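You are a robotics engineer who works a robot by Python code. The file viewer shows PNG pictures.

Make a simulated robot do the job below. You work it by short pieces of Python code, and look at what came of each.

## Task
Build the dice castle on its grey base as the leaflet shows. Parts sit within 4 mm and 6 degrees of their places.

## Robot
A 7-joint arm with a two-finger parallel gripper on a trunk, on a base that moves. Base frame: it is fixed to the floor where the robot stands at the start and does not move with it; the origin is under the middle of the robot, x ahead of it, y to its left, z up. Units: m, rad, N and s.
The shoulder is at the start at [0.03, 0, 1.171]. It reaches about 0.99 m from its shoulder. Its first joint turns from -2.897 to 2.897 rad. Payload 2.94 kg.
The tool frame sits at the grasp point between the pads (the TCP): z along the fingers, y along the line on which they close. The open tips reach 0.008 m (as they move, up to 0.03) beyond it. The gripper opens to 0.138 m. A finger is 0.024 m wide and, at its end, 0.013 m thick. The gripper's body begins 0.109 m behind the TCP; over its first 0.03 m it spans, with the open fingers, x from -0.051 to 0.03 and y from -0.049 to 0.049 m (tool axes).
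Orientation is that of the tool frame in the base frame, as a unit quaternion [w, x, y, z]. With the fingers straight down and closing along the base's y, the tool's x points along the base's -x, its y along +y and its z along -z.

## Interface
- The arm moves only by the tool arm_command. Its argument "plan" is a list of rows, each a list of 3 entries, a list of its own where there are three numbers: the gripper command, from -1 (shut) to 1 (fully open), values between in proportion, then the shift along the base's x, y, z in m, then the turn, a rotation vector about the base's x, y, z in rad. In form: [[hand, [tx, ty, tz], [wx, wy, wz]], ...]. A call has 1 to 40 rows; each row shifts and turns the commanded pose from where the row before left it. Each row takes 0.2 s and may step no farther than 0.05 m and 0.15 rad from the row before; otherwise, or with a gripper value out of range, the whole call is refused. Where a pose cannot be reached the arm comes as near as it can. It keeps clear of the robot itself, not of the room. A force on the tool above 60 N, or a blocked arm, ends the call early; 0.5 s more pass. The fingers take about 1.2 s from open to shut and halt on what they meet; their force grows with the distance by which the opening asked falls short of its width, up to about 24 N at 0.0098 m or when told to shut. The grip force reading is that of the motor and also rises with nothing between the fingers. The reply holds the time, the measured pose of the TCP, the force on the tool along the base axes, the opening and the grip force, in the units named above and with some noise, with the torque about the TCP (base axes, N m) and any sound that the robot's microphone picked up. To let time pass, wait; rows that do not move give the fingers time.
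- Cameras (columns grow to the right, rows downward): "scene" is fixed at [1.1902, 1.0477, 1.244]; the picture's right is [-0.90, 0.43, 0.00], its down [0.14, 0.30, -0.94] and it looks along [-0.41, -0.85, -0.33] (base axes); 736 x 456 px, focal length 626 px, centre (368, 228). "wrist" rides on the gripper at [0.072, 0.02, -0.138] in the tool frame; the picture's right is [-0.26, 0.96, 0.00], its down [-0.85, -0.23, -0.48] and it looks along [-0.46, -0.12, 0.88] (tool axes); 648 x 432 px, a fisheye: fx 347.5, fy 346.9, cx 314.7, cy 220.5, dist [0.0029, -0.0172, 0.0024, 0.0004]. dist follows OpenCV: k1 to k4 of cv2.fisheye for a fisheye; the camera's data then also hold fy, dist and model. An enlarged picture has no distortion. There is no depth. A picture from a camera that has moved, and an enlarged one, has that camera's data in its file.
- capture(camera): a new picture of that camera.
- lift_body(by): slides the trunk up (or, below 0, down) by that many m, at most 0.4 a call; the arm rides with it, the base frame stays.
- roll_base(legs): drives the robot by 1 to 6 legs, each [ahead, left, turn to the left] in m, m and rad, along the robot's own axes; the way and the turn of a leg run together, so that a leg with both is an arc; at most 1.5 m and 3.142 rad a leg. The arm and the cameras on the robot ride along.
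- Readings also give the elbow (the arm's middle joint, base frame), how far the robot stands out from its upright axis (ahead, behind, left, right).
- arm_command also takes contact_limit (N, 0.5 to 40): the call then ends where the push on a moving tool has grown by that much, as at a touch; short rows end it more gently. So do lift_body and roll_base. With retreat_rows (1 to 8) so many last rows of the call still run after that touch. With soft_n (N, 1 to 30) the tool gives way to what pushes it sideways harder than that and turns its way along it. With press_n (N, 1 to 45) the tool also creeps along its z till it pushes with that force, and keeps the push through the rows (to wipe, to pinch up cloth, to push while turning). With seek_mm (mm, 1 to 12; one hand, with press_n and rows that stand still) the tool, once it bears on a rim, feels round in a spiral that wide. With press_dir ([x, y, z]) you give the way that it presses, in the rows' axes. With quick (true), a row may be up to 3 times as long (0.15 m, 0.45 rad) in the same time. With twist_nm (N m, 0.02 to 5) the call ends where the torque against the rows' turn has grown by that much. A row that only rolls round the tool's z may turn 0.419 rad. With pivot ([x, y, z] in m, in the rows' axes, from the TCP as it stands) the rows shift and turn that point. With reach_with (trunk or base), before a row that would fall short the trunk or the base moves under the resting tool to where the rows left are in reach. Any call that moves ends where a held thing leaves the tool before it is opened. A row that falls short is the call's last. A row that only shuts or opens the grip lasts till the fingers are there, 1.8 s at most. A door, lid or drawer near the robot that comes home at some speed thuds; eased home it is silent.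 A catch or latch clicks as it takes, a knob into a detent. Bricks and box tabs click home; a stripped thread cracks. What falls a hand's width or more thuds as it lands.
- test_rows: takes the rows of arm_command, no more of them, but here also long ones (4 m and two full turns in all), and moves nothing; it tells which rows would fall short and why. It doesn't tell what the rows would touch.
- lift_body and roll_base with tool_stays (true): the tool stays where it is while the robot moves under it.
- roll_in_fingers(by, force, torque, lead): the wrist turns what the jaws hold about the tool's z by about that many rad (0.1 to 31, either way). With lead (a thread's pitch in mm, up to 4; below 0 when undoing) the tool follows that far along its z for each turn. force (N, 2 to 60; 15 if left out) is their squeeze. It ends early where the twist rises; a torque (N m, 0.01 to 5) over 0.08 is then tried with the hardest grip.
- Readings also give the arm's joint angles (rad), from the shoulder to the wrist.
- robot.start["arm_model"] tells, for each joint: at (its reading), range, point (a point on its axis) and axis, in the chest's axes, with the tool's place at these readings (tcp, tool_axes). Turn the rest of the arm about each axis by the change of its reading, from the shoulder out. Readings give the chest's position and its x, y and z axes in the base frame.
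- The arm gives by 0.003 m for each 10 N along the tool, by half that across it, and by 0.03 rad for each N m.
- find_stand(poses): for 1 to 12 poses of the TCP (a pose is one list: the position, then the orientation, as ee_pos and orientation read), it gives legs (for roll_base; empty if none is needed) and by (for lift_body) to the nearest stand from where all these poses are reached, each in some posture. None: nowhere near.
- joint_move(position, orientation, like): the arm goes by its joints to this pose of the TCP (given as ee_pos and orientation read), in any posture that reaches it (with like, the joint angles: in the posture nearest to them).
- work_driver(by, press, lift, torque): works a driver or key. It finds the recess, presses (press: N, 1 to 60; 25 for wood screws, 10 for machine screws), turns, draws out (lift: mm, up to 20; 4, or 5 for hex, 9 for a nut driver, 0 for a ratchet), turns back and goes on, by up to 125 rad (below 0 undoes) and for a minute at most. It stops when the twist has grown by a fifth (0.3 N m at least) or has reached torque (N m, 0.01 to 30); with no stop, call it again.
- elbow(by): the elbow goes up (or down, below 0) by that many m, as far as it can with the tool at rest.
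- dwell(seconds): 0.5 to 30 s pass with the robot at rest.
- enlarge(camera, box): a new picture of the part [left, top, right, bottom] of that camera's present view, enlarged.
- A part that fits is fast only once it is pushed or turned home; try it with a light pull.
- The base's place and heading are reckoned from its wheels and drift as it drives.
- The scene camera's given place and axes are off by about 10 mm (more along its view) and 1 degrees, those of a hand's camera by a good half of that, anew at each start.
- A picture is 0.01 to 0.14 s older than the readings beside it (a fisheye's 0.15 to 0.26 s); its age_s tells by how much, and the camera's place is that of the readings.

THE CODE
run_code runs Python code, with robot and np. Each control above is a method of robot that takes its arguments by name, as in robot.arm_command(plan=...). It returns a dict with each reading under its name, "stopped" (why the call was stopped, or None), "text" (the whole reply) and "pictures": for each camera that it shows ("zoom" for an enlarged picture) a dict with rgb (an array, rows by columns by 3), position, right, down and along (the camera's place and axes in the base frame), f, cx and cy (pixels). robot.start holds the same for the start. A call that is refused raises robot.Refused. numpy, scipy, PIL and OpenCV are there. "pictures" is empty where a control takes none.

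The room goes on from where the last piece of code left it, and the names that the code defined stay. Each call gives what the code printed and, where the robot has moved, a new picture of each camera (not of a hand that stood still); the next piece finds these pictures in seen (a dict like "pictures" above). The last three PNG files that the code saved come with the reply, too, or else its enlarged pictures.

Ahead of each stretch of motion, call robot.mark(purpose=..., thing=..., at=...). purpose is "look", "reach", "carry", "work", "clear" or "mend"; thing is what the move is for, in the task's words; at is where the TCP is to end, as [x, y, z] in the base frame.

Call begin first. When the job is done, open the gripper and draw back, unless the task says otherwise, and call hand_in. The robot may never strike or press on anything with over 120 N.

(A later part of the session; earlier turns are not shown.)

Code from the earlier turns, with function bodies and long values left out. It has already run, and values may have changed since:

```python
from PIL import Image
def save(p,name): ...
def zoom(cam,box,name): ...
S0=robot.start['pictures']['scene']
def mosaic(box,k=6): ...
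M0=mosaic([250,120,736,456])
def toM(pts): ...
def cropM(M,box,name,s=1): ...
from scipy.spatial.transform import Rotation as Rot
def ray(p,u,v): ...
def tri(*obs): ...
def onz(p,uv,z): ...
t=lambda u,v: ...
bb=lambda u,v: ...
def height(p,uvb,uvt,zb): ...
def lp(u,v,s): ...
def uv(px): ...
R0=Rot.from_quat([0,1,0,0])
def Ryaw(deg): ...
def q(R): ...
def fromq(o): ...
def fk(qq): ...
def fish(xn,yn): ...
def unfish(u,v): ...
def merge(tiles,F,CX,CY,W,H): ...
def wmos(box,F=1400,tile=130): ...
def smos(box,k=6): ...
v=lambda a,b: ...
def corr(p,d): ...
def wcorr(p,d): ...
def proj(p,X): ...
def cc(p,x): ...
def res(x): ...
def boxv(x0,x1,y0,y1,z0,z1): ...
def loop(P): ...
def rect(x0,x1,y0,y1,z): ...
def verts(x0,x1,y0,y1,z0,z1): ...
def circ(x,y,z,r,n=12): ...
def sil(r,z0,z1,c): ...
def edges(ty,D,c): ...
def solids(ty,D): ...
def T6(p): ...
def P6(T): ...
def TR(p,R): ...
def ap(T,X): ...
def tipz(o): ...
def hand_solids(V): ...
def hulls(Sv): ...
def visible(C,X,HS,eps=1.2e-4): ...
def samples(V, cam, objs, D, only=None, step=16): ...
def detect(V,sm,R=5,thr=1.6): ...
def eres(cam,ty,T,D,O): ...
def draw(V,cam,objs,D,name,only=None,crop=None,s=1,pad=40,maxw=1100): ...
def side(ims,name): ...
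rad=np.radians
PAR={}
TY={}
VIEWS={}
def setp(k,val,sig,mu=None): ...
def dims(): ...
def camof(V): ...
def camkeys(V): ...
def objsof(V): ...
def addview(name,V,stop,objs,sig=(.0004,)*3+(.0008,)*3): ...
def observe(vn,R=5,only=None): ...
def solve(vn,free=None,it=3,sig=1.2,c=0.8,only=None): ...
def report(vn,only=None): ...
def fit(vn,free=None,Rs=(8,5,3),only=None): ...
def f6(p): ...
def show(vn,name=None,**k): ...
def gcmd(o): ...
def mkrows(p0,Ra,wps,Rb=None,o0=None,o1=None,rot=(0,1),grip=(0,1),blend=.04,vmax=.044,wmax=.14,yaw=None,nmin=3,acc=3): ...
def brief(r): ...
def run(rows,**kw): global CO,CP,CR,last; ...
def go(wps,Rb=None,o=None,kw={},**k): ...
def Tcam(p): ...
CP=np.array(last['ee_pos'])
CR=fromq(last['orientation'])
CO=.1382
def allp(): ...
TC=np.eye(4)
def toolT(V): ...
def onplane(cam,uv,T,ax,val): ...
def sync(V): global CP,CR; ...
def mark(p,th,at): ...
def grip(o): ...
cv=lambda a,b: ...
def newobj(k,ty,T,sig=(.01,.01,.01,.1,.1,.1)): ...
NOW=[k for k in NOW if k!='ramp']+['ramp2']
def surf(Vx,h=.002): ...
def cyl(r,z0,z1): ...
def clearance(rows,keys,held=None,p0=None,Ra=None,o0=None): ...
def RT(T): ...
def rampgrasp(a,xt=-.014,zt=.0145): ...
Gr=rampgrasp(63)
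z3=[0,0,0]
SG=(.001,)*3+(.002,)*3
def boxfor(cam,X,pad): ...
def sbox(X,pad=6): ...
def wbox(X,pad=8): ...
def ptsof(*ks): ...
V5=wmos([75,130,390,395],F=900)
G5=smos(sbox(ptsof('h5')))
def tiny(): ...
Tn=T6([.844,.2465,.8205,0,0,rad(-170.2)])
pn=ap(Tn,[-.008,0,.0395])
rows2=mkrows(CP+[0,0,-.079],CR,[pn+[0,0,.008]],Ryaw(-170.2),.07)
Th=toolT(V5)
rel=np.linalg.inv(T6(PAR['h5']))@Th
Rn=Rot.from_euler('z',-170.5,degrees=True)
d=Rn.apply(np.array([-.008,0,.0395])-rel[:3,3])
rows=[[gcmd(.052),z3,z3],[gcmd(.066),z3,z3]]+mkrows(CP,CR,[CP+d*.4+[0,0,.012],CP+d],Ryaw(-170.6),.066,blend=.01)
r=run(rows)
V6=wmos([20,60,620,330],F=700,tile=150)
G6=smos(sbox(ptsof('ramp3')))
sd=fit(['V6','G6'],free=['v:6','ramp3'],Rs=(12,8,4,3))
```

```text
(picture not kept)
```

```python
def close_on(w,short=.0055,d=None):
    d=np.zeros(3) if d is None else np.array(d);rows=[]
    if CO-w>.012: rows.append([gcmd((CO+w)/2),[float(x) for x in d/2],z3]);d=d/2
    rows.append([gcmd(w+.0015),[float(x) for x in d],z3])
    n=max(1,int((short+.0015)/.0033))
    for i in range(n): rows.append([gcmd(max(0,w+.0015-(short+.0015)*(i+1)/n)),z3,z3])
    return run(rows)
sync(V6)
Tr=T6(PAR['ramp3']);pg=ap(Tr,[-.0065,0,.0403]);Tb=T6(PAR['base'])
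ph=ap(Tb,[-.0065,0,.0403+.006])
rows=mkrows(pg,CR,[pg+[0,0,.07],ph+[0,0,.04],ph],Ryaw(np.degrees(PAR['base'][5])),.0445,yaw=162,rot=(.05,.95),blend=.035)
clearance(rows,['tray','crown','base'],ap(np.linalg.inv(TR(pg,CR))@Tr,surf(solids('ramp',dims())[0],.004)),pg,CR,.05)
r=close_on(.05,d=pg-CP)
if r['grasp_force']>6:
    mark('carry','green ramp',ph-[0,0,.012]);r=run(rows)
```

```text
cmd-true [3.46 3.35 0.55 | -0.19 0.05 -0.22]
24 rows; held-table 2@0, held-base 6@23, finger-table 11@0, finger-base 15@23, finger-tray 22@0, held-tray 23@2
t 28.4 [855.50 253.60 860.70 | 0.20 0.36 -170.60] F [-0.3, -0.1, 1.0] M [0.01, 0.01, -0.01] open 0.0498 gf 10.6 stop None ['mean force: [-0.04, 0.09, 0.4]', "joints allow a turn about the tool's z of: [0.349, -6.283]"] 
   q [-0.143, 1.155, -0.421, 1.042, 0.456, 1.033, 2.695] elb [0.549, 0.3239, 1.2883] chest [0.1779, 0.2876, 1.1711]
t 33.5 [815.50 417.10 891.40 | -0.04 -0.46 -8.95] F [0.5, 0.0, -0.1] M [0.03, -0.02, 0.01] open 0.0498 gf 10.6 stop None ["joints allow a turn about the tool's z of: [3.142, -3.84]"] 
   q [-0.141, 0.979, 0.117, 1.232, -0.122, 0.929, 0.436] elb [0.5234, 0.3406, 1.344] chest [0.178, 0.2876, 1.1711]
at 34 s; pictures: scene, wrist
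```

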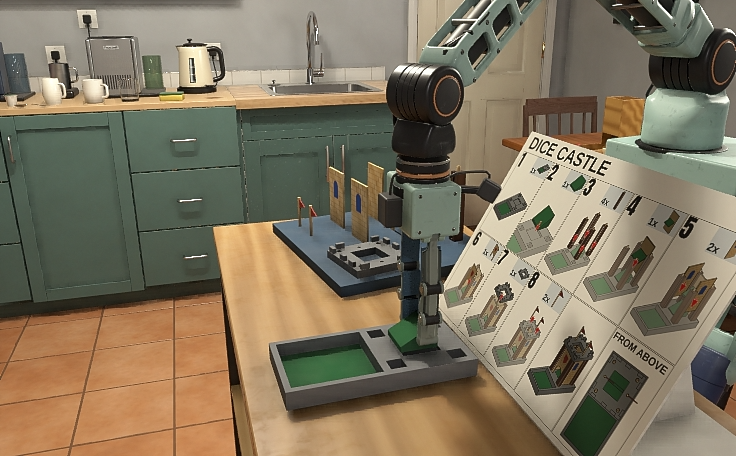

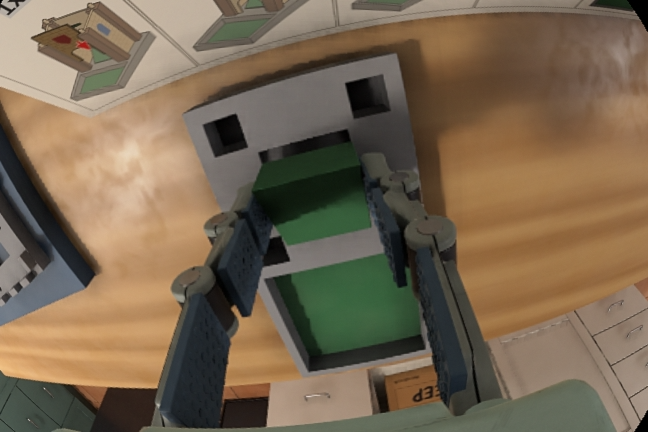

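```python
G_=np.linalg.inv(TR(pg,RT(toolT(V6))))@T6(PAR['ramp3'])
V7=wmos([175,45,435,380],F=1300);G7=smos([340,305,485,385])
addview('V7',V7,'7',NOW+['h7'],SG);addview('G7',G7,'7',NOW+['h7']);newobj('h7','ramp',toolT(V7)@G_)
sd=fit(['V7'],free=['v:7'],Rs=(20,12,6,3),only=['base']);newobj('h7','ramp',toolT(V7)@G_)
sd=fit(['V7','G7'],free=['v:7','h7'],Rs=(10,6,3),only=['base','h7']);report(['V7','G7'])
def rel(a,b): return P6(np.linalg.inv(T6(PAR[a]))@T6(PAR[b]))
print(f6(PAR['v:7']),f6(rel('base','h7')))
sd=fit(list(VIEWS),Rs=(3,3));report(['V2','V5','G5','V6','G6','V7','G7'])
for k in('cs','he','tray','base','v:1','v:2','v:3','v:4','v:5','v:6','v:7'): print(k,f6(PAR[k]))
print({k:round(float(x)*1000,2) for k,x in dims().items()})
print(f6(rel('base','h7')))
side([show('V7',only=['base','h7'],crop=[0,0,1150,900],maxw=900),show('G7',only=['base','h7'])],'a.png')
```

```text
V7 base:175/0.39 h7:78/0.74
G7 base:137/0.14 h7:28/1.95
[-0.30 0.03 1.36 | 0.04 -0.00 0.14] [4.71 1.04 6.38 | -0.09 0.32 -0.31]
V2 tray:68/0.12 ramp:65/0.23 crown:167/0.13 gate:51/0.50 p1:7/0.38 p2:22/0.57 p3:108/0.65 p4:121/0.52
V5 base:140/0.35 h5:62/0.27
G5 tray:4/0.12 crown:7/0.12 h5:29/0.24
V6 tray:11/0.04 base:164/0.19 crown:28/0.15 s2:2/0.30 ramp3:54/0.44
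G6 tray:3/0.50 base:1/0.24 ramp3:38/0.67
V7 base:180/0.22 h7:76/0.37
G7 base:140/0.24 h7:17/1.28
cs [-0.46 -6.06 10.67 | 0.59 0.03 0.40]
he [0.52 0.47 2.89 | -0.96 -0.01 -0.46]
tray [668.10 16.63 839.03 | -0.00 -0.00 -0.25]
base [819.28 414.66 844.92 | 0.00 0.00 -8.40]
v:1 [1.00 0.13 -0.22 | -0.02 0.05 0.04]
v:2 [0.15 -0.63 0.92 | -0.10 0.09 -0.09]
v:3 [0.50 0.66 -0.99 | 0.03 -0.01 -0.01]
v:4 [-1.47 0.35 -0.02 | 0.01 -0.00 -0.02]
v:5 [0.82 -1.80 1.12 | -0.23 0.25 0.06]
v:6 [-0.93 0.72 -0.70 | -0.07 -0.35 0.02]
v:7 [-0.25 0.47 1.34 | 0.10 0.01 0.11]
{'tx': 320.0, 'ty': 360.0, 'pw': 19.8, 'gw': 4.87, 'gd': 4.98, 'pl': 149.99, 'wt': 3.91, 'ww': 68.89, 'wh': 130.0, 'rl': 49.9, 'rw': 49.66, 'r0': 7.58, 'r1': 35.18, 'cw': 111.96, 'ci': 52.12, 'ch': 13.79, 'sp': 80.0, 'cr': 4.49, 'fr': 3.31, 'bw': 119.8, 'b0': 59.91, 'b1': 179.94, 'hw': 20.51, 'rp': 51.1, 't0': 59.94, 't1': 172.11, 'tw': 104.53, 'fp': 2.99, 'fl': 78.0, 'f0': 4.19, 'f1': 14.8, 'fy': 32.95}
[4.66 0.83 6.69 | 0.04 0.54 -0.44]
at 34 s; pictures: a.png
```

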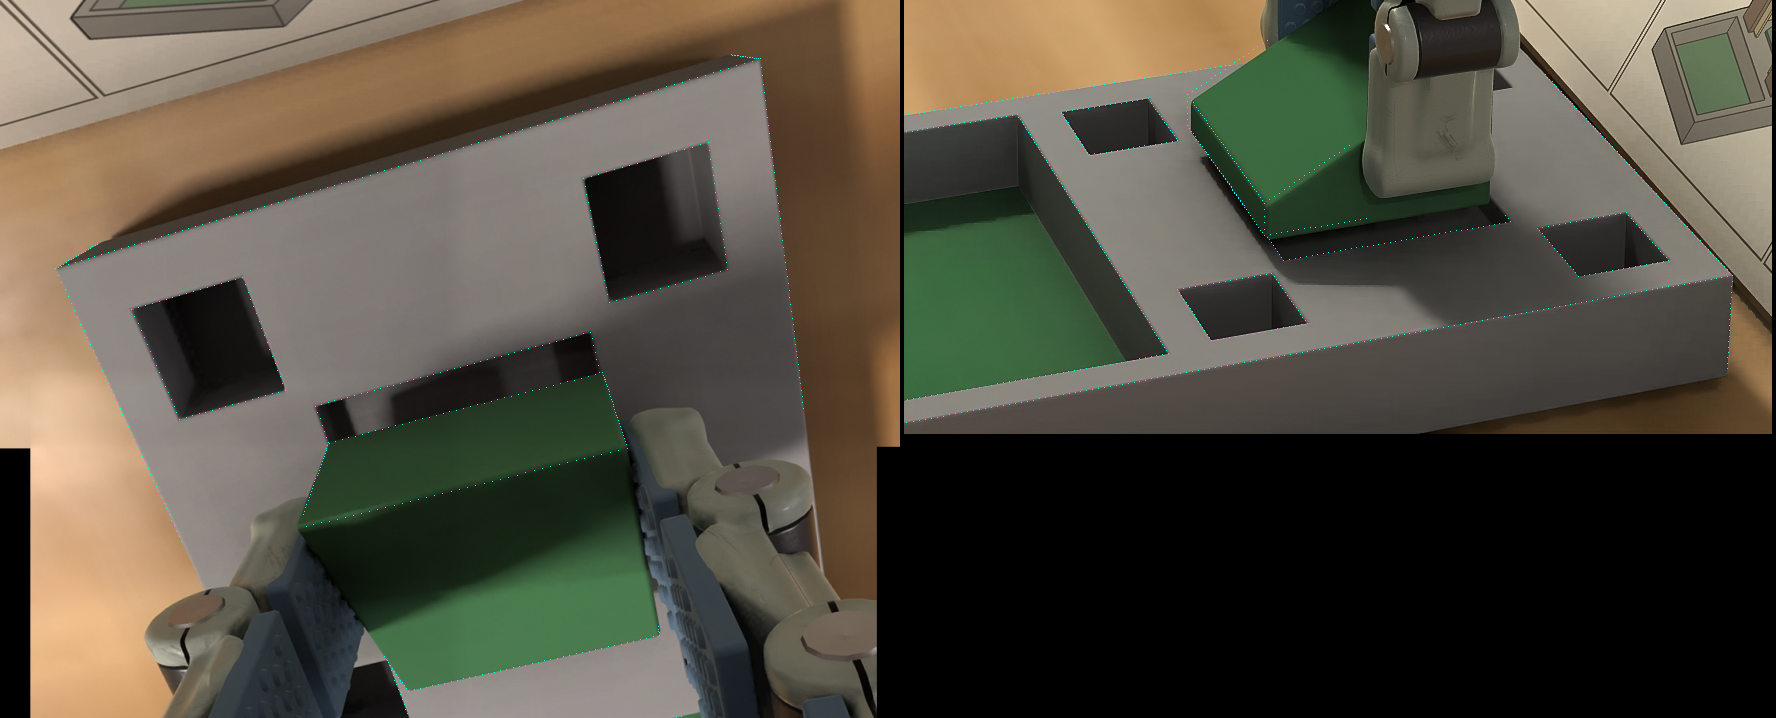

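```python
Rb_=RT(T6(PAR['base']))
d=Rb_.apply([-.0048,-.0009,-.0040])
r=run([[gcmd(CO),[float(x) for x in d/2],[0,rad(-.1),rad(.2)]]]*2)
V8=wmos([175,45,435,290],F=1300);G8=smos([355,308,478,384])
G_=np.linalg.inv(toolT(V7))@T6(PAR['h7'])
addview('V8',V8,'8',NOW+['h8'],SG);addview('G8',G8,'8',NOW+['h8']);PAR['v:8'][:]=PAR['v:7'];newobj('h8','ramp',toolT(V8)@G_)
sd=fit(['V8'],free=['v:8'],Rs=(12,6,3),only=['base']);newobj('h8','ramp',toolT(V8)@G_);print('rigid',f6(rel('base','h8')))
sd=fit(['V8','G8'],free=['v:8','h8'],Rs=(8,6,6),only=['base','h8']);report(['V8','G8'])
print(f6(PAR['v:8']),f6(rel('base','h8')));print(V8['position']-V7['position'],d)
side([show('V8',only=['base','h8'],crop=[330,380,900,900]),show('G8',only=['h8'],s=2)],'a.png')
```

```text
t 34.1 [811.60 419.20 888.30 | 0.07 -0.58 -8.38] F [-1.0, -0.3, -0.2] M [-0.02, -0.01, -0.01] open 0.0498 gf 10.8 stop None ["joints allow a turn about the tool's z of: [3.142, -3.84]"] 
   q [-0.141, 0.974, 0.119, 1.255, -0.124, 0.911, 0.433] elb [0.5224, 0.3363, 1.3463] chest [0.1779, 0.2877, 1.1711]
rigid [-1.48 1.36 2.69 | -0.03 0.51 -0.05]
V8 base:51/0.60 h8:90/0.14
G8 base:118/0.23 h8:30/4.30
[-1.13 -1.23 -0.67 | 0.09 0.09 -0.18] [-1.33 0.61 2.36 | 0.19 0.55 -0.11]
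[-0.0051  0.0018 -0.0026] [-0.0049 -0.0002 -0.004 ]
at 34 s; pictures: scene, wrist, a.png
```

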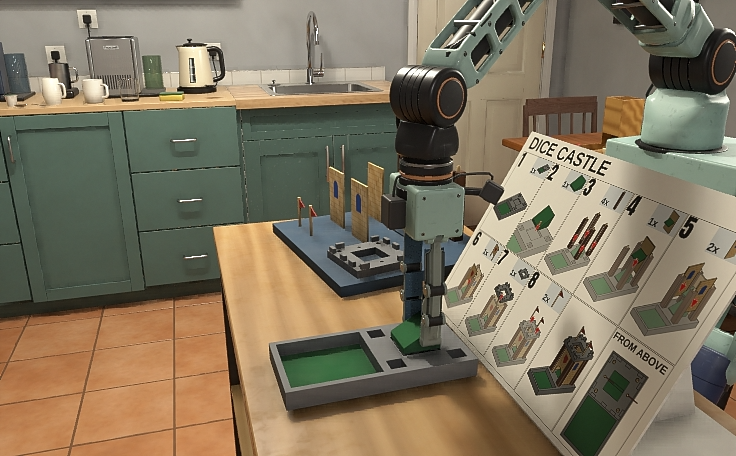

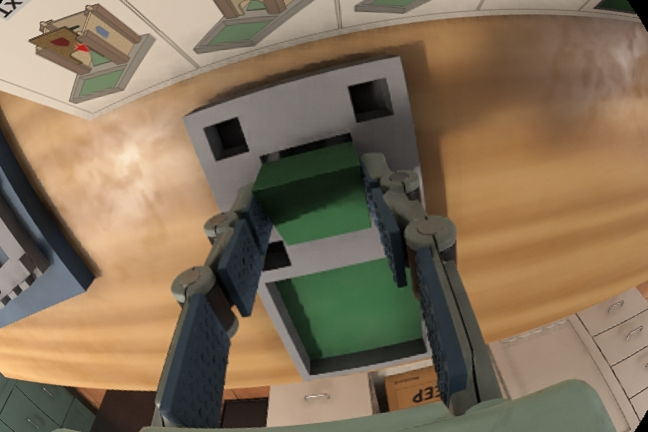

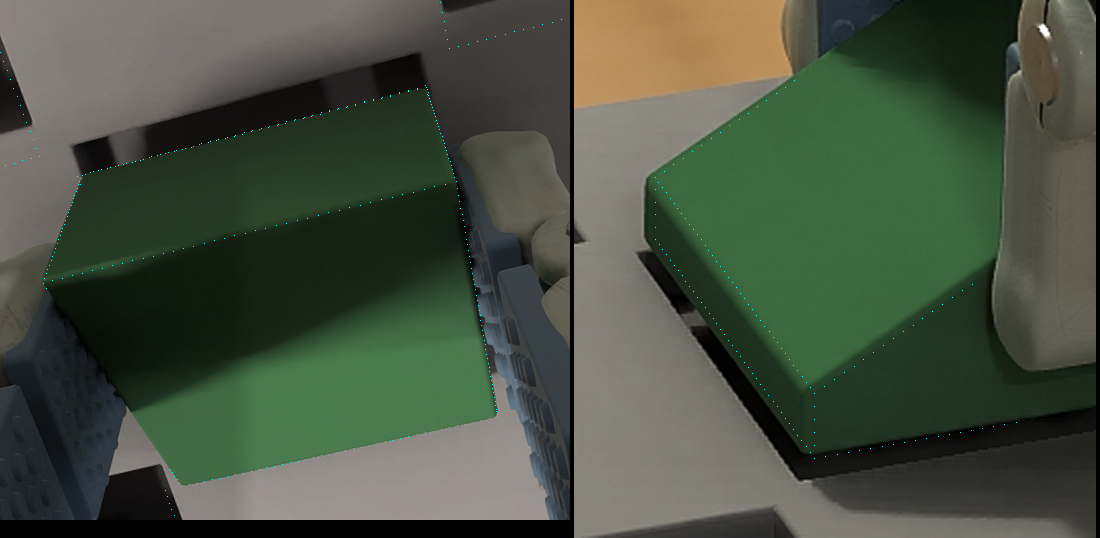

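```python
last=robot.dwell(seconds=0.5);brief(last)
for k in('V8','G8'): VIEWS.pop(k)
V8=wmos([175,45,435,290],F=1300);G8=smos([355,308,478,384])
addview('V8',V8,'8',NOW+['h8'],SG);addview('G8',G8,'8',NOW+['h8']);PAR['v:8'][:]=0;newobj('h8','ramp',toolT(V8)@G_)
sd=fit(['V8'],free=['v:8'],Rs=(25,12,6,3),only=['base']);newobj('h8','ramp',toolT(V8)@G_);print('rigid',f6(rel('base','h8')))
sd=fit(['V8','G8'],free=['v:8','h8'],Rs=(8,5,3),only=['base','h8']);report(['V8','G8'])
print(f6(PAR['v:8']),f6(rel('base','h8')));print(V8['position']-V7['position'],d)
side([show('V8',only=['base','h8'],crop=[330,380,900,900]),show('G8',only=['h8'],s=2)],'a.png')
```

```text
t 34.6 [811.60 419.00 888.10 | 0.08 -0.47 -8.38] F [-0.1, -0.5, -0.3] M [0.01, 0.01, 0.02] open 0.0498 gf 10.5 stop None ['mean force: [-0.2, 0.46, -0.12]'] 
   q [-0.141, 0.974, 0.119, 1.253, -0.124, 0.913, 0.433] elb [0.5224, 0.3363, 1.3463] chest [0.178, 0.2877, 1.1711]
rigid [0.43 -0.09 1.40 | 0.03 0.52 -0.10]
V8 base:159/0.15 h8:87/0.20
G8 base:118/0.24 h8:32/0.49
[0.18 -2.04 -1.33 | 0.08 -0.01 -0.07] [0.02 0.16 2.30 | 0.46 0.62 0.08]
[-0.005   0.0017 -0.0026] [-0.0049 -0.0002 -0.004 ]
at 35 s; pictures: scene, wrist, a.png
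```

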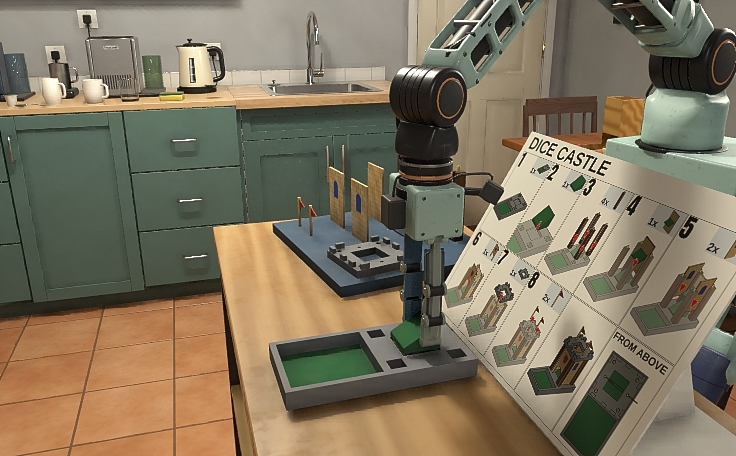

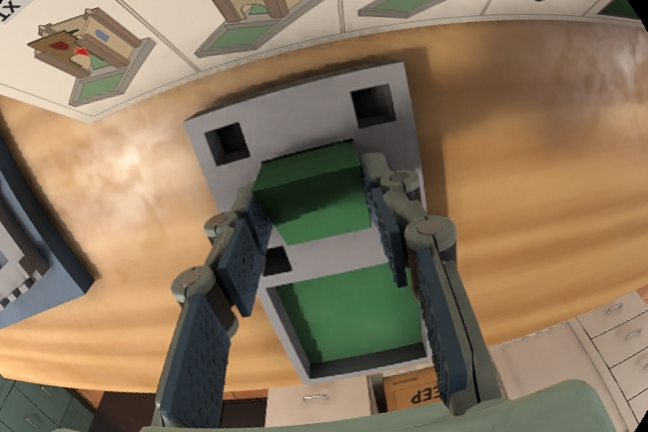

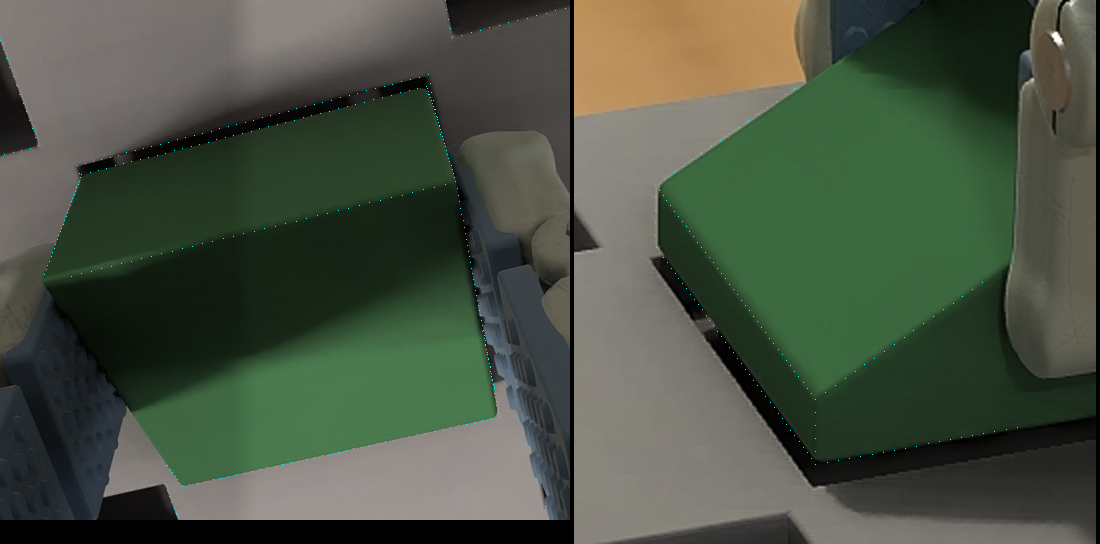

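```python
sync(V8);p8=CP.copy()
r=run([[gcmd(CO),[-.00005,0,-.003],z3]]*2+[[gcmd(CO),[0,0,-.0015],z3]]*3,contact_limit=3)
G9=smos([355,308,478,384]);newobj('ramp9','ramp',T6(PAR['base'])@T6([0,0,-.006,0,0,0]),(.0005,.0005,.01,.01,.01,.01))
addview('G9',G9,'9',NOW+['ramp9']);sd=fit(['G9'],free=['ramp9'],only=['ramp9','base']);report(['G9']);print(f6(rel('base','ramp9')))
show('G9','a.png',only=['ramp9'],s=2);
```

```text
cmd-true [-4.78 -0.54 -0.07 | -0.07 0.31 0.28]
t 35.6 [810.40 416.70 887.80 | 0.07 -0.58 -8.38] F [1.0, 0.3, -1.0] M [-0.03, 0.03, -0.02] open 0.0498 gf 11.0 stop stopped in row 2: the force on the tool changed by as much as was asked; the commanded pose now lies on the row's line, as far along as the tool got ["joints allow a turn about the tool's z of: [3.142, -3.84]", "stopped in row 2: the force on the tool changed by as much as was asked; the commanded pose now lies on the row's line, as far along as the tool got"] 
   q [-0.143, 0.976, 0.117, 1.255, -0.124, 0.909, 0.433] elb [0.5224, 0.3363, 1.3463] chest [0.178, 0.2877, 1.1711]
G9 base:118/0.23 ramp9:2/0.49
[-0.00 0.01 -7.47 | -0.14 0.00 0.08]
at 36 s; pictures: scene, wrist, a.png
```

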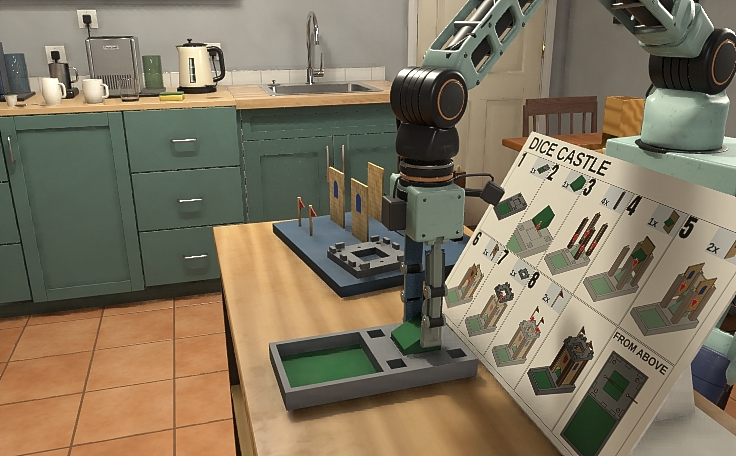

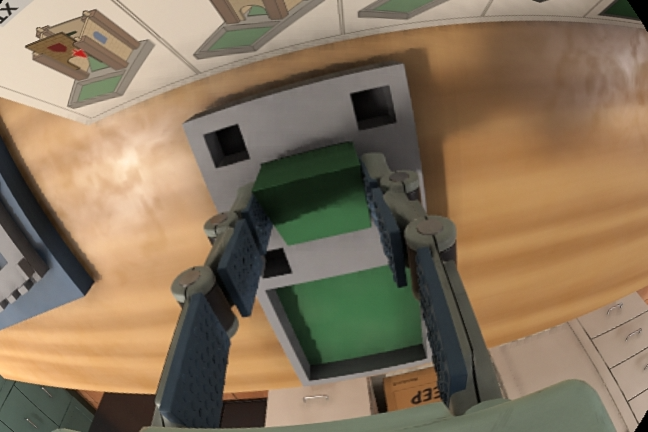

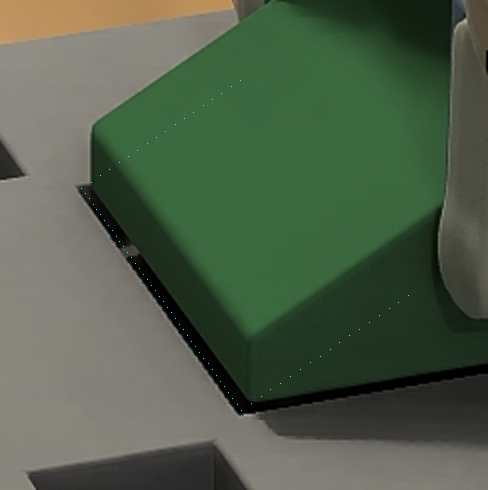

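```python
VIEWS.pop('G9')
G_=np.linalg.inv(toolT(V8))@T6(PAR['h8'])
V9=wmos([175,45,435,290],F=1300)
addview('V9',V9,'9',NOW+['h9'],SG);addview('G9',G9,'9',NOW+['h9']);newobj('h9','ramp',toolT(V9)@G_)
sd=fit(['V9'],free=['v:9'],Rs=(25,12,6,3),only=['base']);newobj('h9','ramp',toolT(V9)@G_);print('rigid',f6(rel('base','h9')))
sd=fit(['V9','G9'],free=['v:9','h9'],Rs=(8,5,3),only=['base','h9']);report(['V9','G9'],only=['base','h9'])
print(f6(PAR['v:9']),f6(rel('base','h9')))
G9['obs'].pop('ramp9',None);PAR.pop('ramp9')
side([show('V9',only=['base','h9'],crop=[380,430,800,620],s=2.5),show('G9',only=['h9'],s=2)],'a.png')
```

```text
rigid [-0.62 0.50 0.91 | 0.47 0.64 0.07]
V9 base:158/0.13 h9:76/0.20
G9 base:118/0.23 h9:32/0.57
[0.55 -1.76 -1.66 | 0.07 -0.01 -0.05] [-0.64 0.50 0.93 | 0.51 0.70 0.10]
at 36 s; pictures: a.png
```

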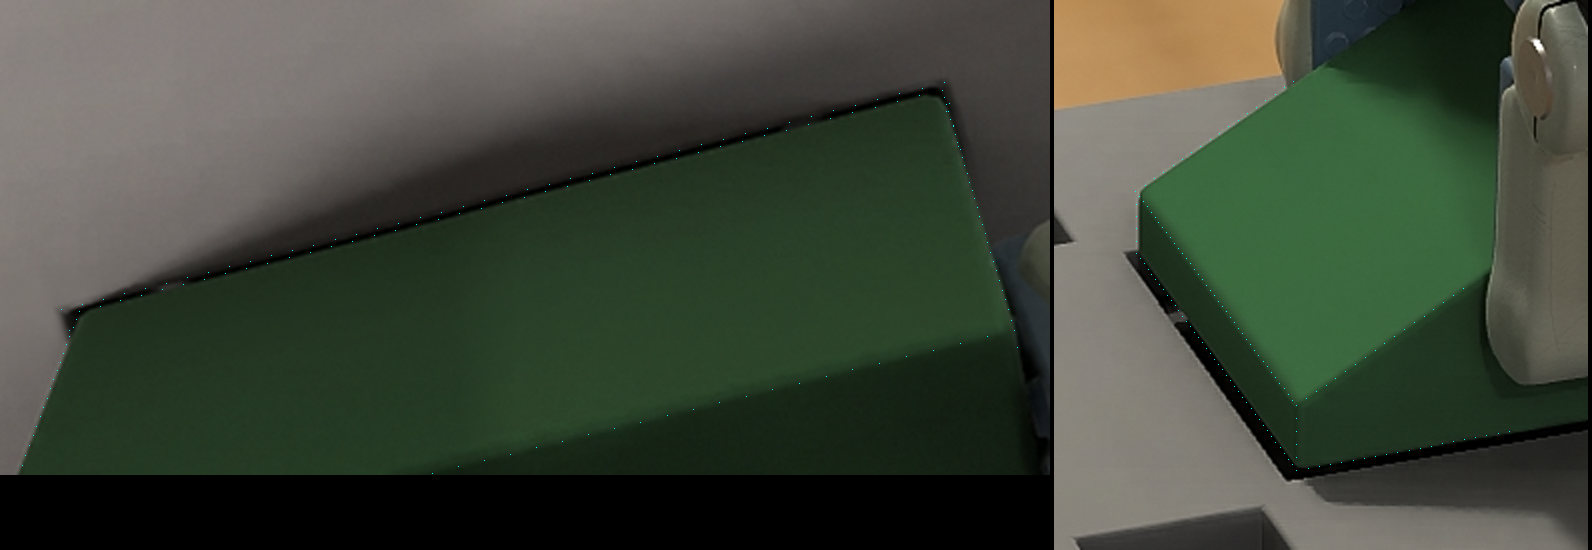

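```python
sync(V9)
L3=lambda a:[float(x) for x in a]
d=Rb_.apply([.0007,-.0005,0])
r=run([[gcmd(CO),L3(d),z3]]+[[gcmd(CO),[0,0,-.002],z3]]*5,contact_limit=3.5)
V10=wmos([175,45,435,290],F=1300);G10=smos([355,308,478,384])
addview('V10',V10,'10',NOW+['h10'],SG);addview('G10',G10,'10',NOW+['h10']);PAR['v:10'][:]=PAR['v:9'];newobj('h10','ramp',toolT(V10)@G_)
sd=fit(['V10'],free=['v:10'],Rs=(25,12,6,3),only=['base']);newobj('h10','ramp',toolT(V10)@G_);print('rigid',f6(rel('base','h10')),f6(PAR['v:10']))
side([show('V10',only=['base','h10'],crop=[330,380,900,900]),show('G10',only=['h10'],s=2)],'a.png')
```

```text
cmd-true [-1.93 1.18 1.09 | -0.02 -0.09 0.04]
t 37.4 [813.00 417.10 880.80 | 0.08 -0.47 -8.38] F [0.4, 1.6, 0.4] M [0.02, -0.01, 0.01] open 0.0498 gf 11.1 stop stopped in row 6: the force on the tool changed by as much as was asked; the commanded pose now lies on the row's line, as far along as the tool got ["joints allow a turn about the tool's z of: [3.142, -3.84]", "stopped in row 6: the force on the tool changed by as much as was asked; the commanded pose now lies on the row's line, as far along as the tool got"] 
   q [-0.141, 0.988, 0.117, 1.251, -0.124, 0.901, 0.431] elb [0.5226, 0.3373, 1.3405] chest [0.1779, 0.2877, 1.1711]
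rigid [0.37 -0.21 -5.24 | 0.46 0.64 0.05] [1.06 -1.41 -0.33 | 0.07 -0.00 -0.03]
at 37 s; pictures: scene, wrist, a.png
```

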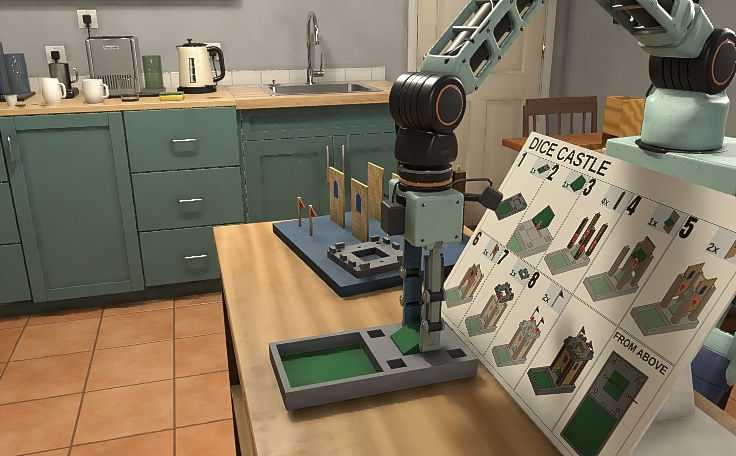

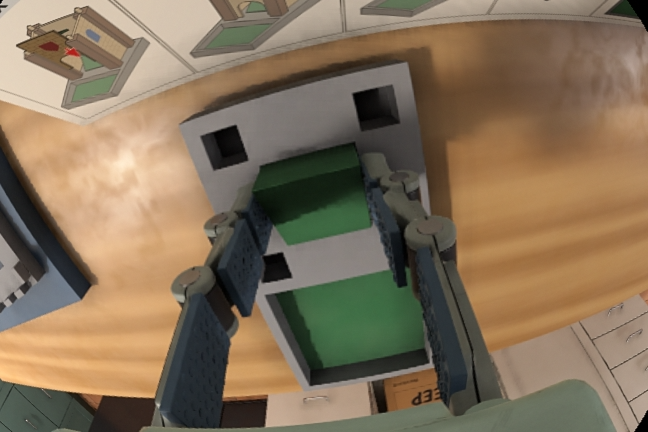

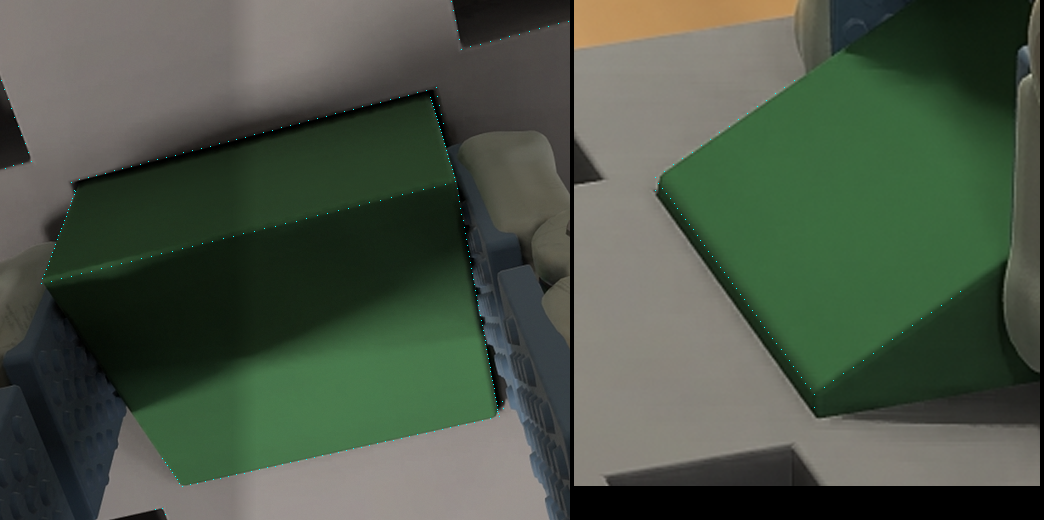

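```python
lib5=r'''
NS=[10]
def look(static,held=None,G=None,F=1300,wpts=None,spts=None,scene=True,hsig=(.003,.003,.003,.02,.02,.02),Rs=(25,12,6,3)):
    # static: keys used to place the wrist camera; held: type of the held part, G its pose in the tool
    NS[0]+=1;s=str(NS[0]);h='h'+s;V=None
    if held: newobj(h,held,Tcam(robot.capture(camera='wrist')['pictures']['wrist'])@np.linalg.inv(TC)@G)
    ob=NOW+([h] if held else [])
    V=wmos(wbox(wpts if wpts is not None else ptsof(*static,*([h] if held else []))),F=F);addview('V'+s,V,s,ob,SG);vs=['V'+s]
    fit(vs,free=['v:'+s],Rs=Rs,only=static)
    if held:
        newobj(h,held,toolT(V)@G,hsig)
        if scene: addview('G'+s,smos(sbox(spts if spts is not None else ptsof(h))),s,ob);vs.append('G'+s)
        fit(vs,free=[h],Rs=(12,8),only=[h]);V['sd']=fit(vs,free=['v:'+s,h],Rs=(5,3,3),only=static+[h])
    report(vs);print('v',f6(PAR['v:'+s]));V['h']=h
    for k in list(VIEWS)[:-6]: VIEWS[k].pop('fl',None)
    tiny();return V
def still(n): return [[gcmd(CO),z3,z3]]*n
def toolin(V,k): return P6(np.linalg.inv(T6(PAR[k]))@toolT(V)@TR([0,0,0],R0))
'''
open('lib5.py','w').write(lib5);exec(lib5)
def brief(r):
    p=P6(TR(r['ee_pos'],fromq(r['orientation'])*R0.inv()))
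    snd=[l for l in r['text'].split('\n') if l.split(':')[0] not in('t','ee_pos','orientation','contact_force','wrist_torque','opening','grasp_force','joint angles','elbow','trunk travel left (down, up)','robot x, y, heading','stands out','chest position','chest axes',"joints allow a turn about the tool's z of")]
    print('t',r['t'],f6(p),'F',r['contact_force'],'M',r['wrist_torque'],'open',r['opening'],'gf',r['grasp_force'],snd,'q',r['joint angles'],'elb',r['elbow'])
sync(V10)
newobj('rampS','ramp',T6(PAR['base'])@T6([0.0003,-.0002,-.006,0,0,0]),(.001,.001,.001,.002,.002,.02));NOW.append('rampS')
GZ=.045
pg=PAR['p4'][:3]-[0,0,GZ]
rows1=[[gcmd(.052),z3,z3],[gcmd(.064),z3,z3]]
rows2=mkrows(CP,CR,[CP+[0,0,.10],[.70,.22,1.04],[pg[0],pg[1],1.06],pg],Ryaw(-.4),.064,.05,rot=(.2,.7),grip=(.3,.6),blend=[.06,.1,.045])
clearance(rows1+rows2,['rampS','p4','p3','gate','crown','s2'])
```

```text
cmd-true [-0.21 2.41 0.26 | 0.01 0.02 0.07]
20 rows; finger-rampS 0@0, finger-p3 11@19, finger-p4 15@16, finger-gate 25@19, finger-table 29@0, body-p4 38@19
at 37 s; pictures: none, as the robot has not moved
```

```python
mark('clear','green ramp',CP);r=run(rows1)
mark('reach','post',pg)
rows2=mkrows(CP,CR,[CP+[0,0,.10],[.70,.22,1.04],[pg[0],pg[1],1.06],pg],Ryaw(-.4),.064,.044,rot=(.2,.7),grip=(.3,.6),blend=[.06,.1,.045])
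r=run(rows2+[[gcmd(.044),z3,z3]])
V=look(['p4','p3','tray','gate','crown'],F=900,wpts=ptsof('p4','crown','gate'))
print(f6(toolin(V,'p4')))
```

```text
t 38.0 [811.50 416.40 880.40 | 0.08 -0.47 -8.38] F [-0.2, 0.6, 0.3] M [0.02, -0.01, 0.0] open 0.0643 gf 0.0 ['mean force: [-0.07, 0.52, 0.29]'] q [-0.14, 0.988, 0.117, 1.25, -0.124, 0.902, 0.428] elb [0.5214, 0.334, 1.3421]
t 42.1 [541.30 96.50 928.20 | -0.23 0.11 -0.11] F [0.2, 0.0, 0.6] M [0.0, 0.02, 0.01] open 0.0437 gf 0.0 [] q [0.531, 0.421, 0.012, 2.194, -0.021, 0.529, -0.496] elb [0.3648, 0.1969, 1.4889]
V11 tray:12/0.08 crown:40/0.20 gate:1/0.21 p3:69/0.24 p4:80/0.22
v [-0.38 -1.47 -0.40 | 0.18 0.01 -0.01]
[-2.00 -1.89 -44.30 | -0.13 -0.20 90.10]
at 42 s; pictures: scene, wrist, t.png
```

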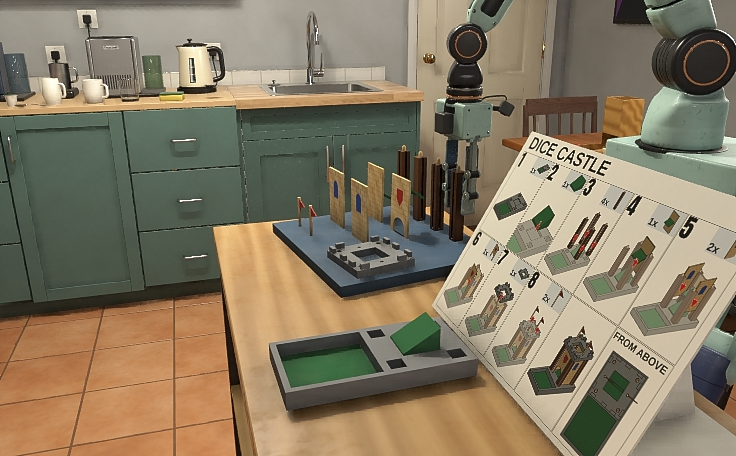

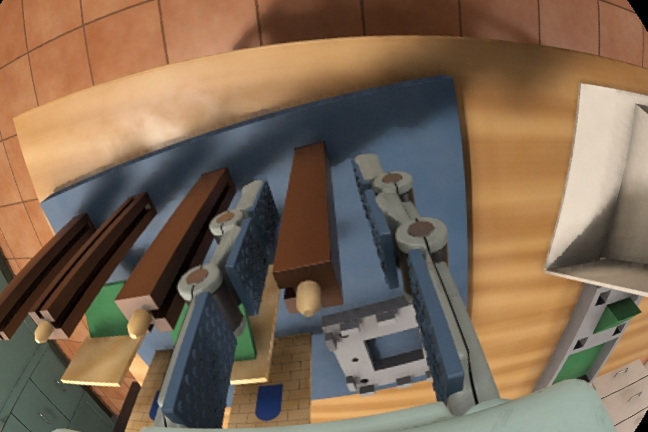

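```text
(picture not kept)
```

```python
def heldpts(ty,G): return ap(G,np.concatenate([surf(s,.003) for s in solids(ty,dims())]))
def hole(x,y,z,yaw): return T6(PAR['base'])@T6([x,y,z,0,0,rad(yaw)])
sync(V)
pg=PAR['p4'][:3]-[0,0,GZ]
r=close_on(.02,.0095,pg-CP)
G=np.linalg.inv(TR(CP,CR))@T6(PAR['p4'])
Th=hole(-.04,.04,.159,-90)@np.linalg.inv(G);ph=Th[:3,3]
rows=mkrows(CP,CR,[CP+[0,0,.085],[.75,.24,1.02],ph+[0,0,.06],ph],RT(Th),CO,rot=(.2,.8),blend=[.045,.1,.035])
NOW.remove('p4')
clearance(rows,['p3','gate','crown','rampS','base'],heldpts('post',G),o0=.02)
if r['grasp_force']>10 and r['opening']>.015:
    mark('carry','post',ph-[0,0,.027]);r=run(rows+still(2))
```

```text
cmd-true [1.86 -2.02 -0.70 | 0.18 -0.11 -0.21]
t 43.5 [543.40 91.90 927.90 | -0.23 0.11 -0.11] F [-0.6, -0.3, 0.1] M [0.02, -0.01, 0.01] open 0.0198 gf 23.3 ['mean force: [-0.19, 0.12, -0.16]'] q [0.536, 0.428, 0.012, 2.182, -0.019, 0.532, -0.503] elb [0.3653, 0.1956, 1.4837]
17 rows; held-table 5@0, held-rampS 8@15, held-base 9@16, finger-p3 28@0, finger-gate 34@0, held-leaf 39@16
t 47.4 [786.60 458.40 957.70 | 0.01 0.11 -8.60] F [-0.5, 1.0, 0.6] M [-0.01, -0.04, -0.01] open 0.0198 gf 22.8 ['mean force: [0.29, 0.7, -0.25]'] q [-0.223, 0.834, 0.105, 1.302, -0.091, 1.011, 0.494] elb [0.4886, 0.3547, 1.3872]
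at 47 s; pictures: scene, wrist
```

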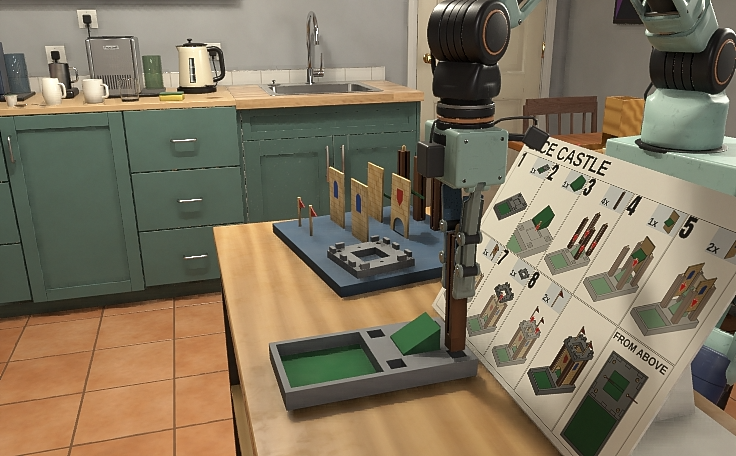

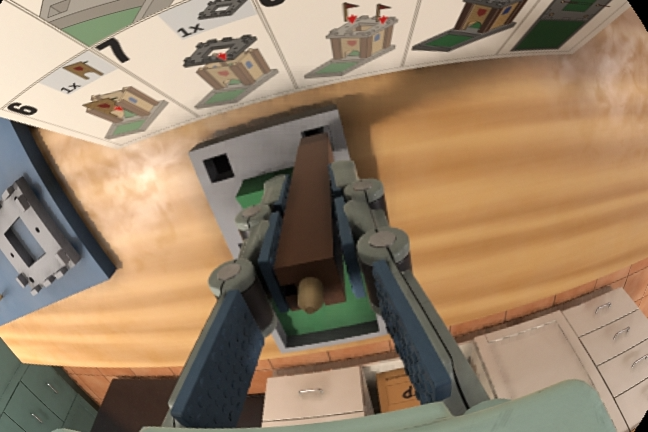

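```python
def look2(static,held,G,F=1500,free=[],**k):
    V=look(static,held,G,F=F,**k);s=V['stop']
    if free: V['sd']=fit(['V'+s,'G'+s],free=['v:'+s,V['h']]+free,Rs=(16,8,4,3),only=static+[V['h']]);report(['V'+s,'G'+s])
    return V
def around(V,vn,X,hw,s,only):
    u=proj(camof(VIEWS[vn]),X);return show(vn,only=only,crop=[u[0]-hw[0],u[1]-hw[1],u[0]+hw[0],u[1]+hw[1]],s=s)
tower=ap(T6(PAR['base']),boxv(-.06,.06,-.06,.06,0,0.001))
V=look2(['base','rampS'],'post',G,free=['d:pl','rampS'],spts=np.r_[tower,[hole(-.04,.04,.16,0)[:3,3]]])
def foot(V,tgt,L_):
    T=np.linalg.inv(T6(PAR['base']))@T6(PAR[V['h']])@T6([0,0,-L_,0,0,0]);p=P6(T);p[:2]-=tgt[:2];p[5]=(p[5]-rad(tgt[2])+np.pi)%(2*np.pi)-np.pi;return p
print(PAR['d:pl'],f6(foot(V,(-.04,.04,-90),PAR['d:pl'][0])),f6(rel('base','rampS')))
s=V['stop'];X_=hole(-.04,.04,.005,0)[:3,3]
side([around(V,'V'+s,X_,(120,120),2,['base',V['h']]),around(V,'G'+s,X_,(90,80),3,['base',V['h']]),show('G'+s,only=[V['h']],maxw=600)],'a.png')
import os
def notiny():
    if os.path.exists('t.png'): os.remove('t.png')
notiny()
```

```text
V12 base:110/0.14 rampS:4/1.38 h12:46/0.39
G12 base:129/0.27 rampS:52/1.30 h12:72/0.21
v [-1.17 -1.62 -0.79 | -0.09 -0.05 -0.06]
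V12 base:110/0.14 rampS:4/0.12 h12:45/0.43
G12 base:129/0.27 rampS:51/0.31 h12:72/0.22
[0.15] [2.14 -1.03 8.61 | 0.88 0.03 -0.21] [0.50 -0.06 -5.43 | 0.09 0.07 -0.33]
at 47 s; pictures: a.png
```

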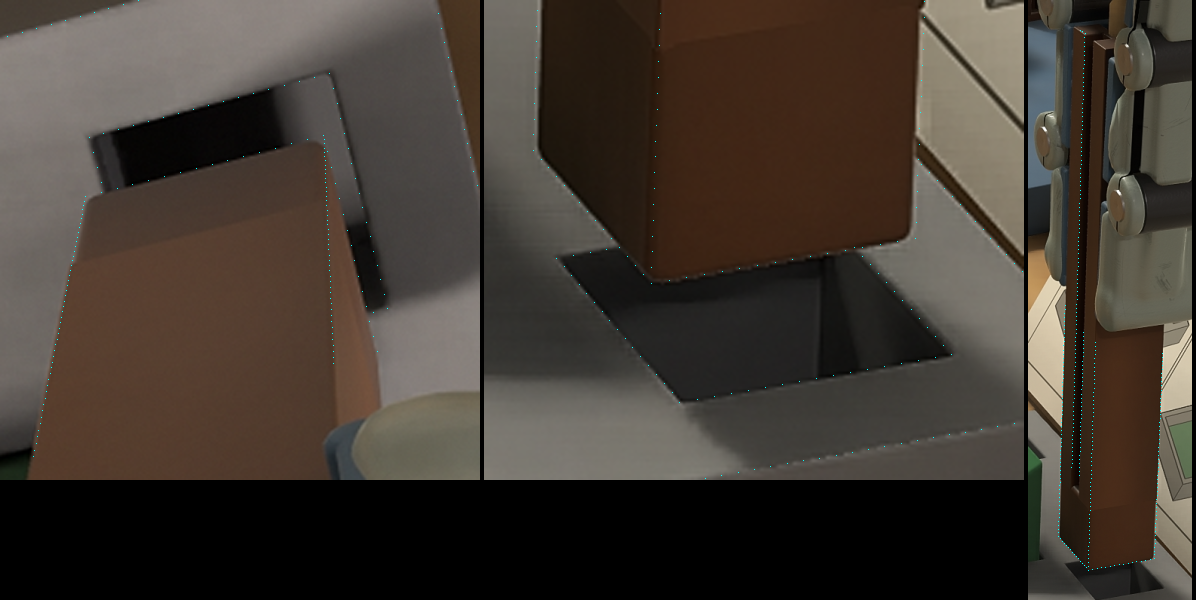

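```python
def align_rows(V,Tt,n=2):
    sync(V);Tn=Tt@np.linalg.inv(T6(PAR[V['h']]))@toolT(V);d=Tn[:3,3]-CP;w=(RT(Tn)*CR.inv()).as_rotvec();print('align',f6(np.r_[d,w]))
    return [[gcmd(CO),L3(d/n),L3(w/n)]]*n
def down(dz,step=.004):
    n=int(np.ceil(dz/step-1e-9));return [[gcmd(CO),[0,0,-dz/n],z3]]*n
z_before=last['ee_pos'][2]
rows=align_rows(V,hole(-.04,.04,.153,-90))+down(.004,.002)+down(.022)
r=run(rows,contact_limit=6);print('sank',z_before-r['ee_pos'][2])
G=np.linalg.inv(toolT(V))@T6(PAR[V['h']])
V=look(['base','rampS'],'post',G,spts=np.r_[tower,[hole(-.04,.04,.16,0)[:3,3]]]);print(f6(foot(V,(-.04,.04,-90),.15)))
```

```text
cmd-true [-1.85 2.69 0.12 | 0.02 0.13 0.31]
align [-1.80 2.94 -5.62 | -0.87 0.09 0.21]
t 50.3 [785.00 462.40 930.20 | -0.92 -0.05 -8.15] F [0.4, 0.0, 1.1] M [0.01, -0.02, 0.04] open 0.0198 gf 23.2 ["stopped in row 10: the force on the tool changed by as much as was asked; the commanded pose now lies on the row's line, as far along as the tool got"] q [-0.244, 0.876, 0.093, 1.312, -0.105, 0.962, 0.51] elb [0.4968, 0.3634, 1.3756]
sank 0.02749999999999997
V13 base:110/0.13 rampS:4/0.05 h13:37/0.12
G13 base:126/0.27 rampS:51/0.30 h13:55/0.18
v [-0.04 -1.42 -1.32 | 0.01 -0.07 -0.04]
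[0.04 0.34 -19.75 | -0.11 -0.12 -0.01]
at 50 s; pictures: scene, wrist, t.png
```

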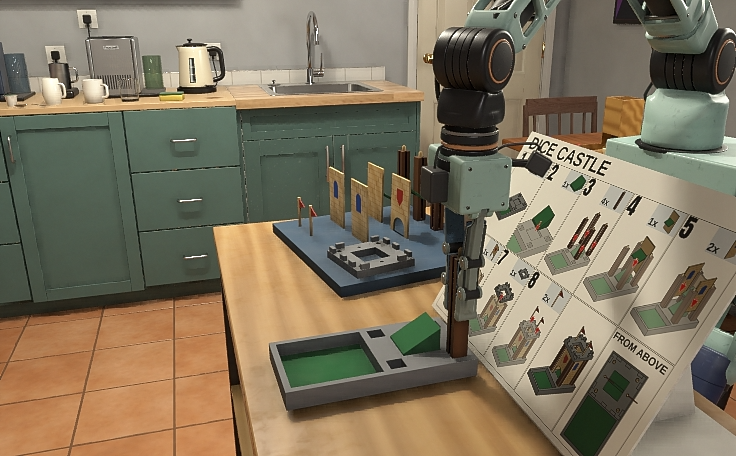

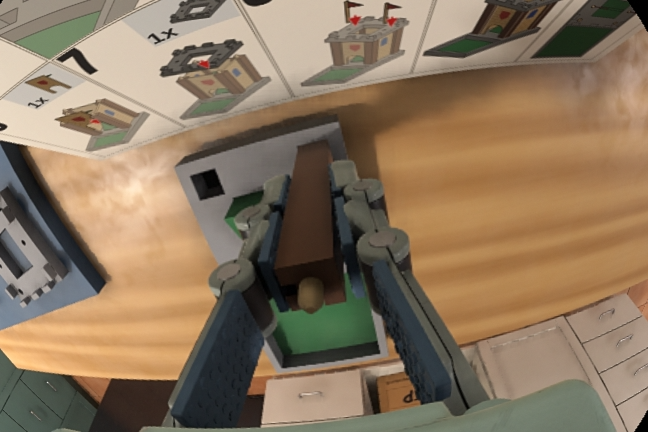

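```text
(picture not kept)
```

```python
def settle_as(V,k):
    newobj(k,TY[V['h']],T6(PAR[V['h']]),(.001,.001,.001,.01,.01,.01));NOW.append(k)
G=np.linalg.inv(toolT(V))@T6(PAR[V['h']]);print(f6(P6(TR([0,0,0],R0)@G)))
G0=G@T6([0,0,0,0,0,rad(90)])   # post with the same yaw as the tool
def Gpost(dy): return G0@T6([0,0,0,0,0,rad(dy)])
settle_as(V,'P4');sync(V)
def release(w,o): return run([[gcmd(w+.002),z3,z3],[gcmd(o),z3,z3]])
Tg=T6(PAR['p3'])@np.linalg.inv(Gpost(0));pg=Tg[:3,3]
rows=mkrows(CP,CR,[CP+[0,0,.13],[.70,.22,1.07],[pg[0],pg[1],1.07],pg],RT(Tg),.044,rot=(.2,.7),blend=[.04,.1,.045])
clearance(rows,NOW,o0=.044)
mark('clear','post',CP);release(.02,.044)
mark('reach','post',pg);r=run(rows+still(1))
V=look(['p3','p2','tray','gate','crown','back'],F=900,wpts=ptsof('p3','p2','crown','gate'))
print(f6(toolin(V,'p3')),Tg[:3,3]-toolT(V)[:3,3])
```

```text
[-0.27 -0.65 45.30 | 0.85 0.07 -90.16]
cmd-true [-0.77 1.85 0.33 | 0.05 -0.00 0.10]
20 rows; finger-P4 11@3, finger-p3 11@19, finger-p2 15@19, finger-gate 22@18, finger-rampS 27@0, body-p3 38@19
t 51.0 [784.90 462.40 929.80 | -0.92 -0.05 -8.15] F [-1.0, -0.3, 0.3] M [0.0, 0.04, 0.0] open 0.0441 gf 0.0 ['mean force: [-0.03, 0.33, 0.23]'] q [-0.244, 0.876, 0.093, 1.314, -0.105, 0.962, 0.51] elb [0.4968, 0.3634, 1.3756]
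t 55.4 [541.30 26.20 926.20 | -0.69 -0.12 0.11] F [-0.2, -0.2, 0.2] M [-0.01, 0.04, 0.0] open 0.0441 gf 0.0 [] q [0.6, 0.494, -0.073, 2.066, 0.049, 0.574, -0.707] elb [0.3724, 0.1733, 1.4729]
V14 tray:20/0.16 crown:5/0.92 gate:35/0.28 back:5/0.79 p2:131/0.24 p3:120/0.25
v [-0.17 -2.37 1.78 | 0.23 -0.03 -0.09]
[-1.32 0.93 -44.33 | -0.64 -0.03 0.39] [ 0.0016 -0.001  -0.001 ]
at 55 s; pictures: scene, wrist, t.png
```

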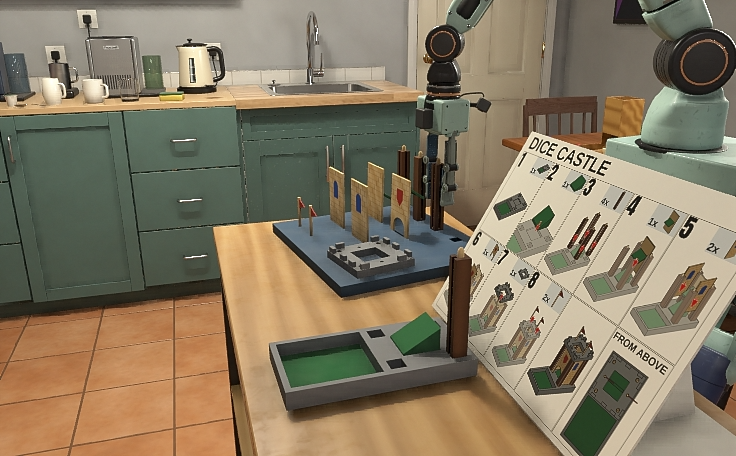

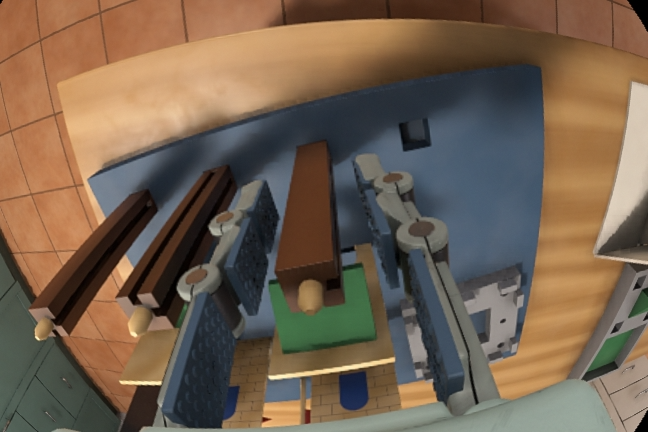

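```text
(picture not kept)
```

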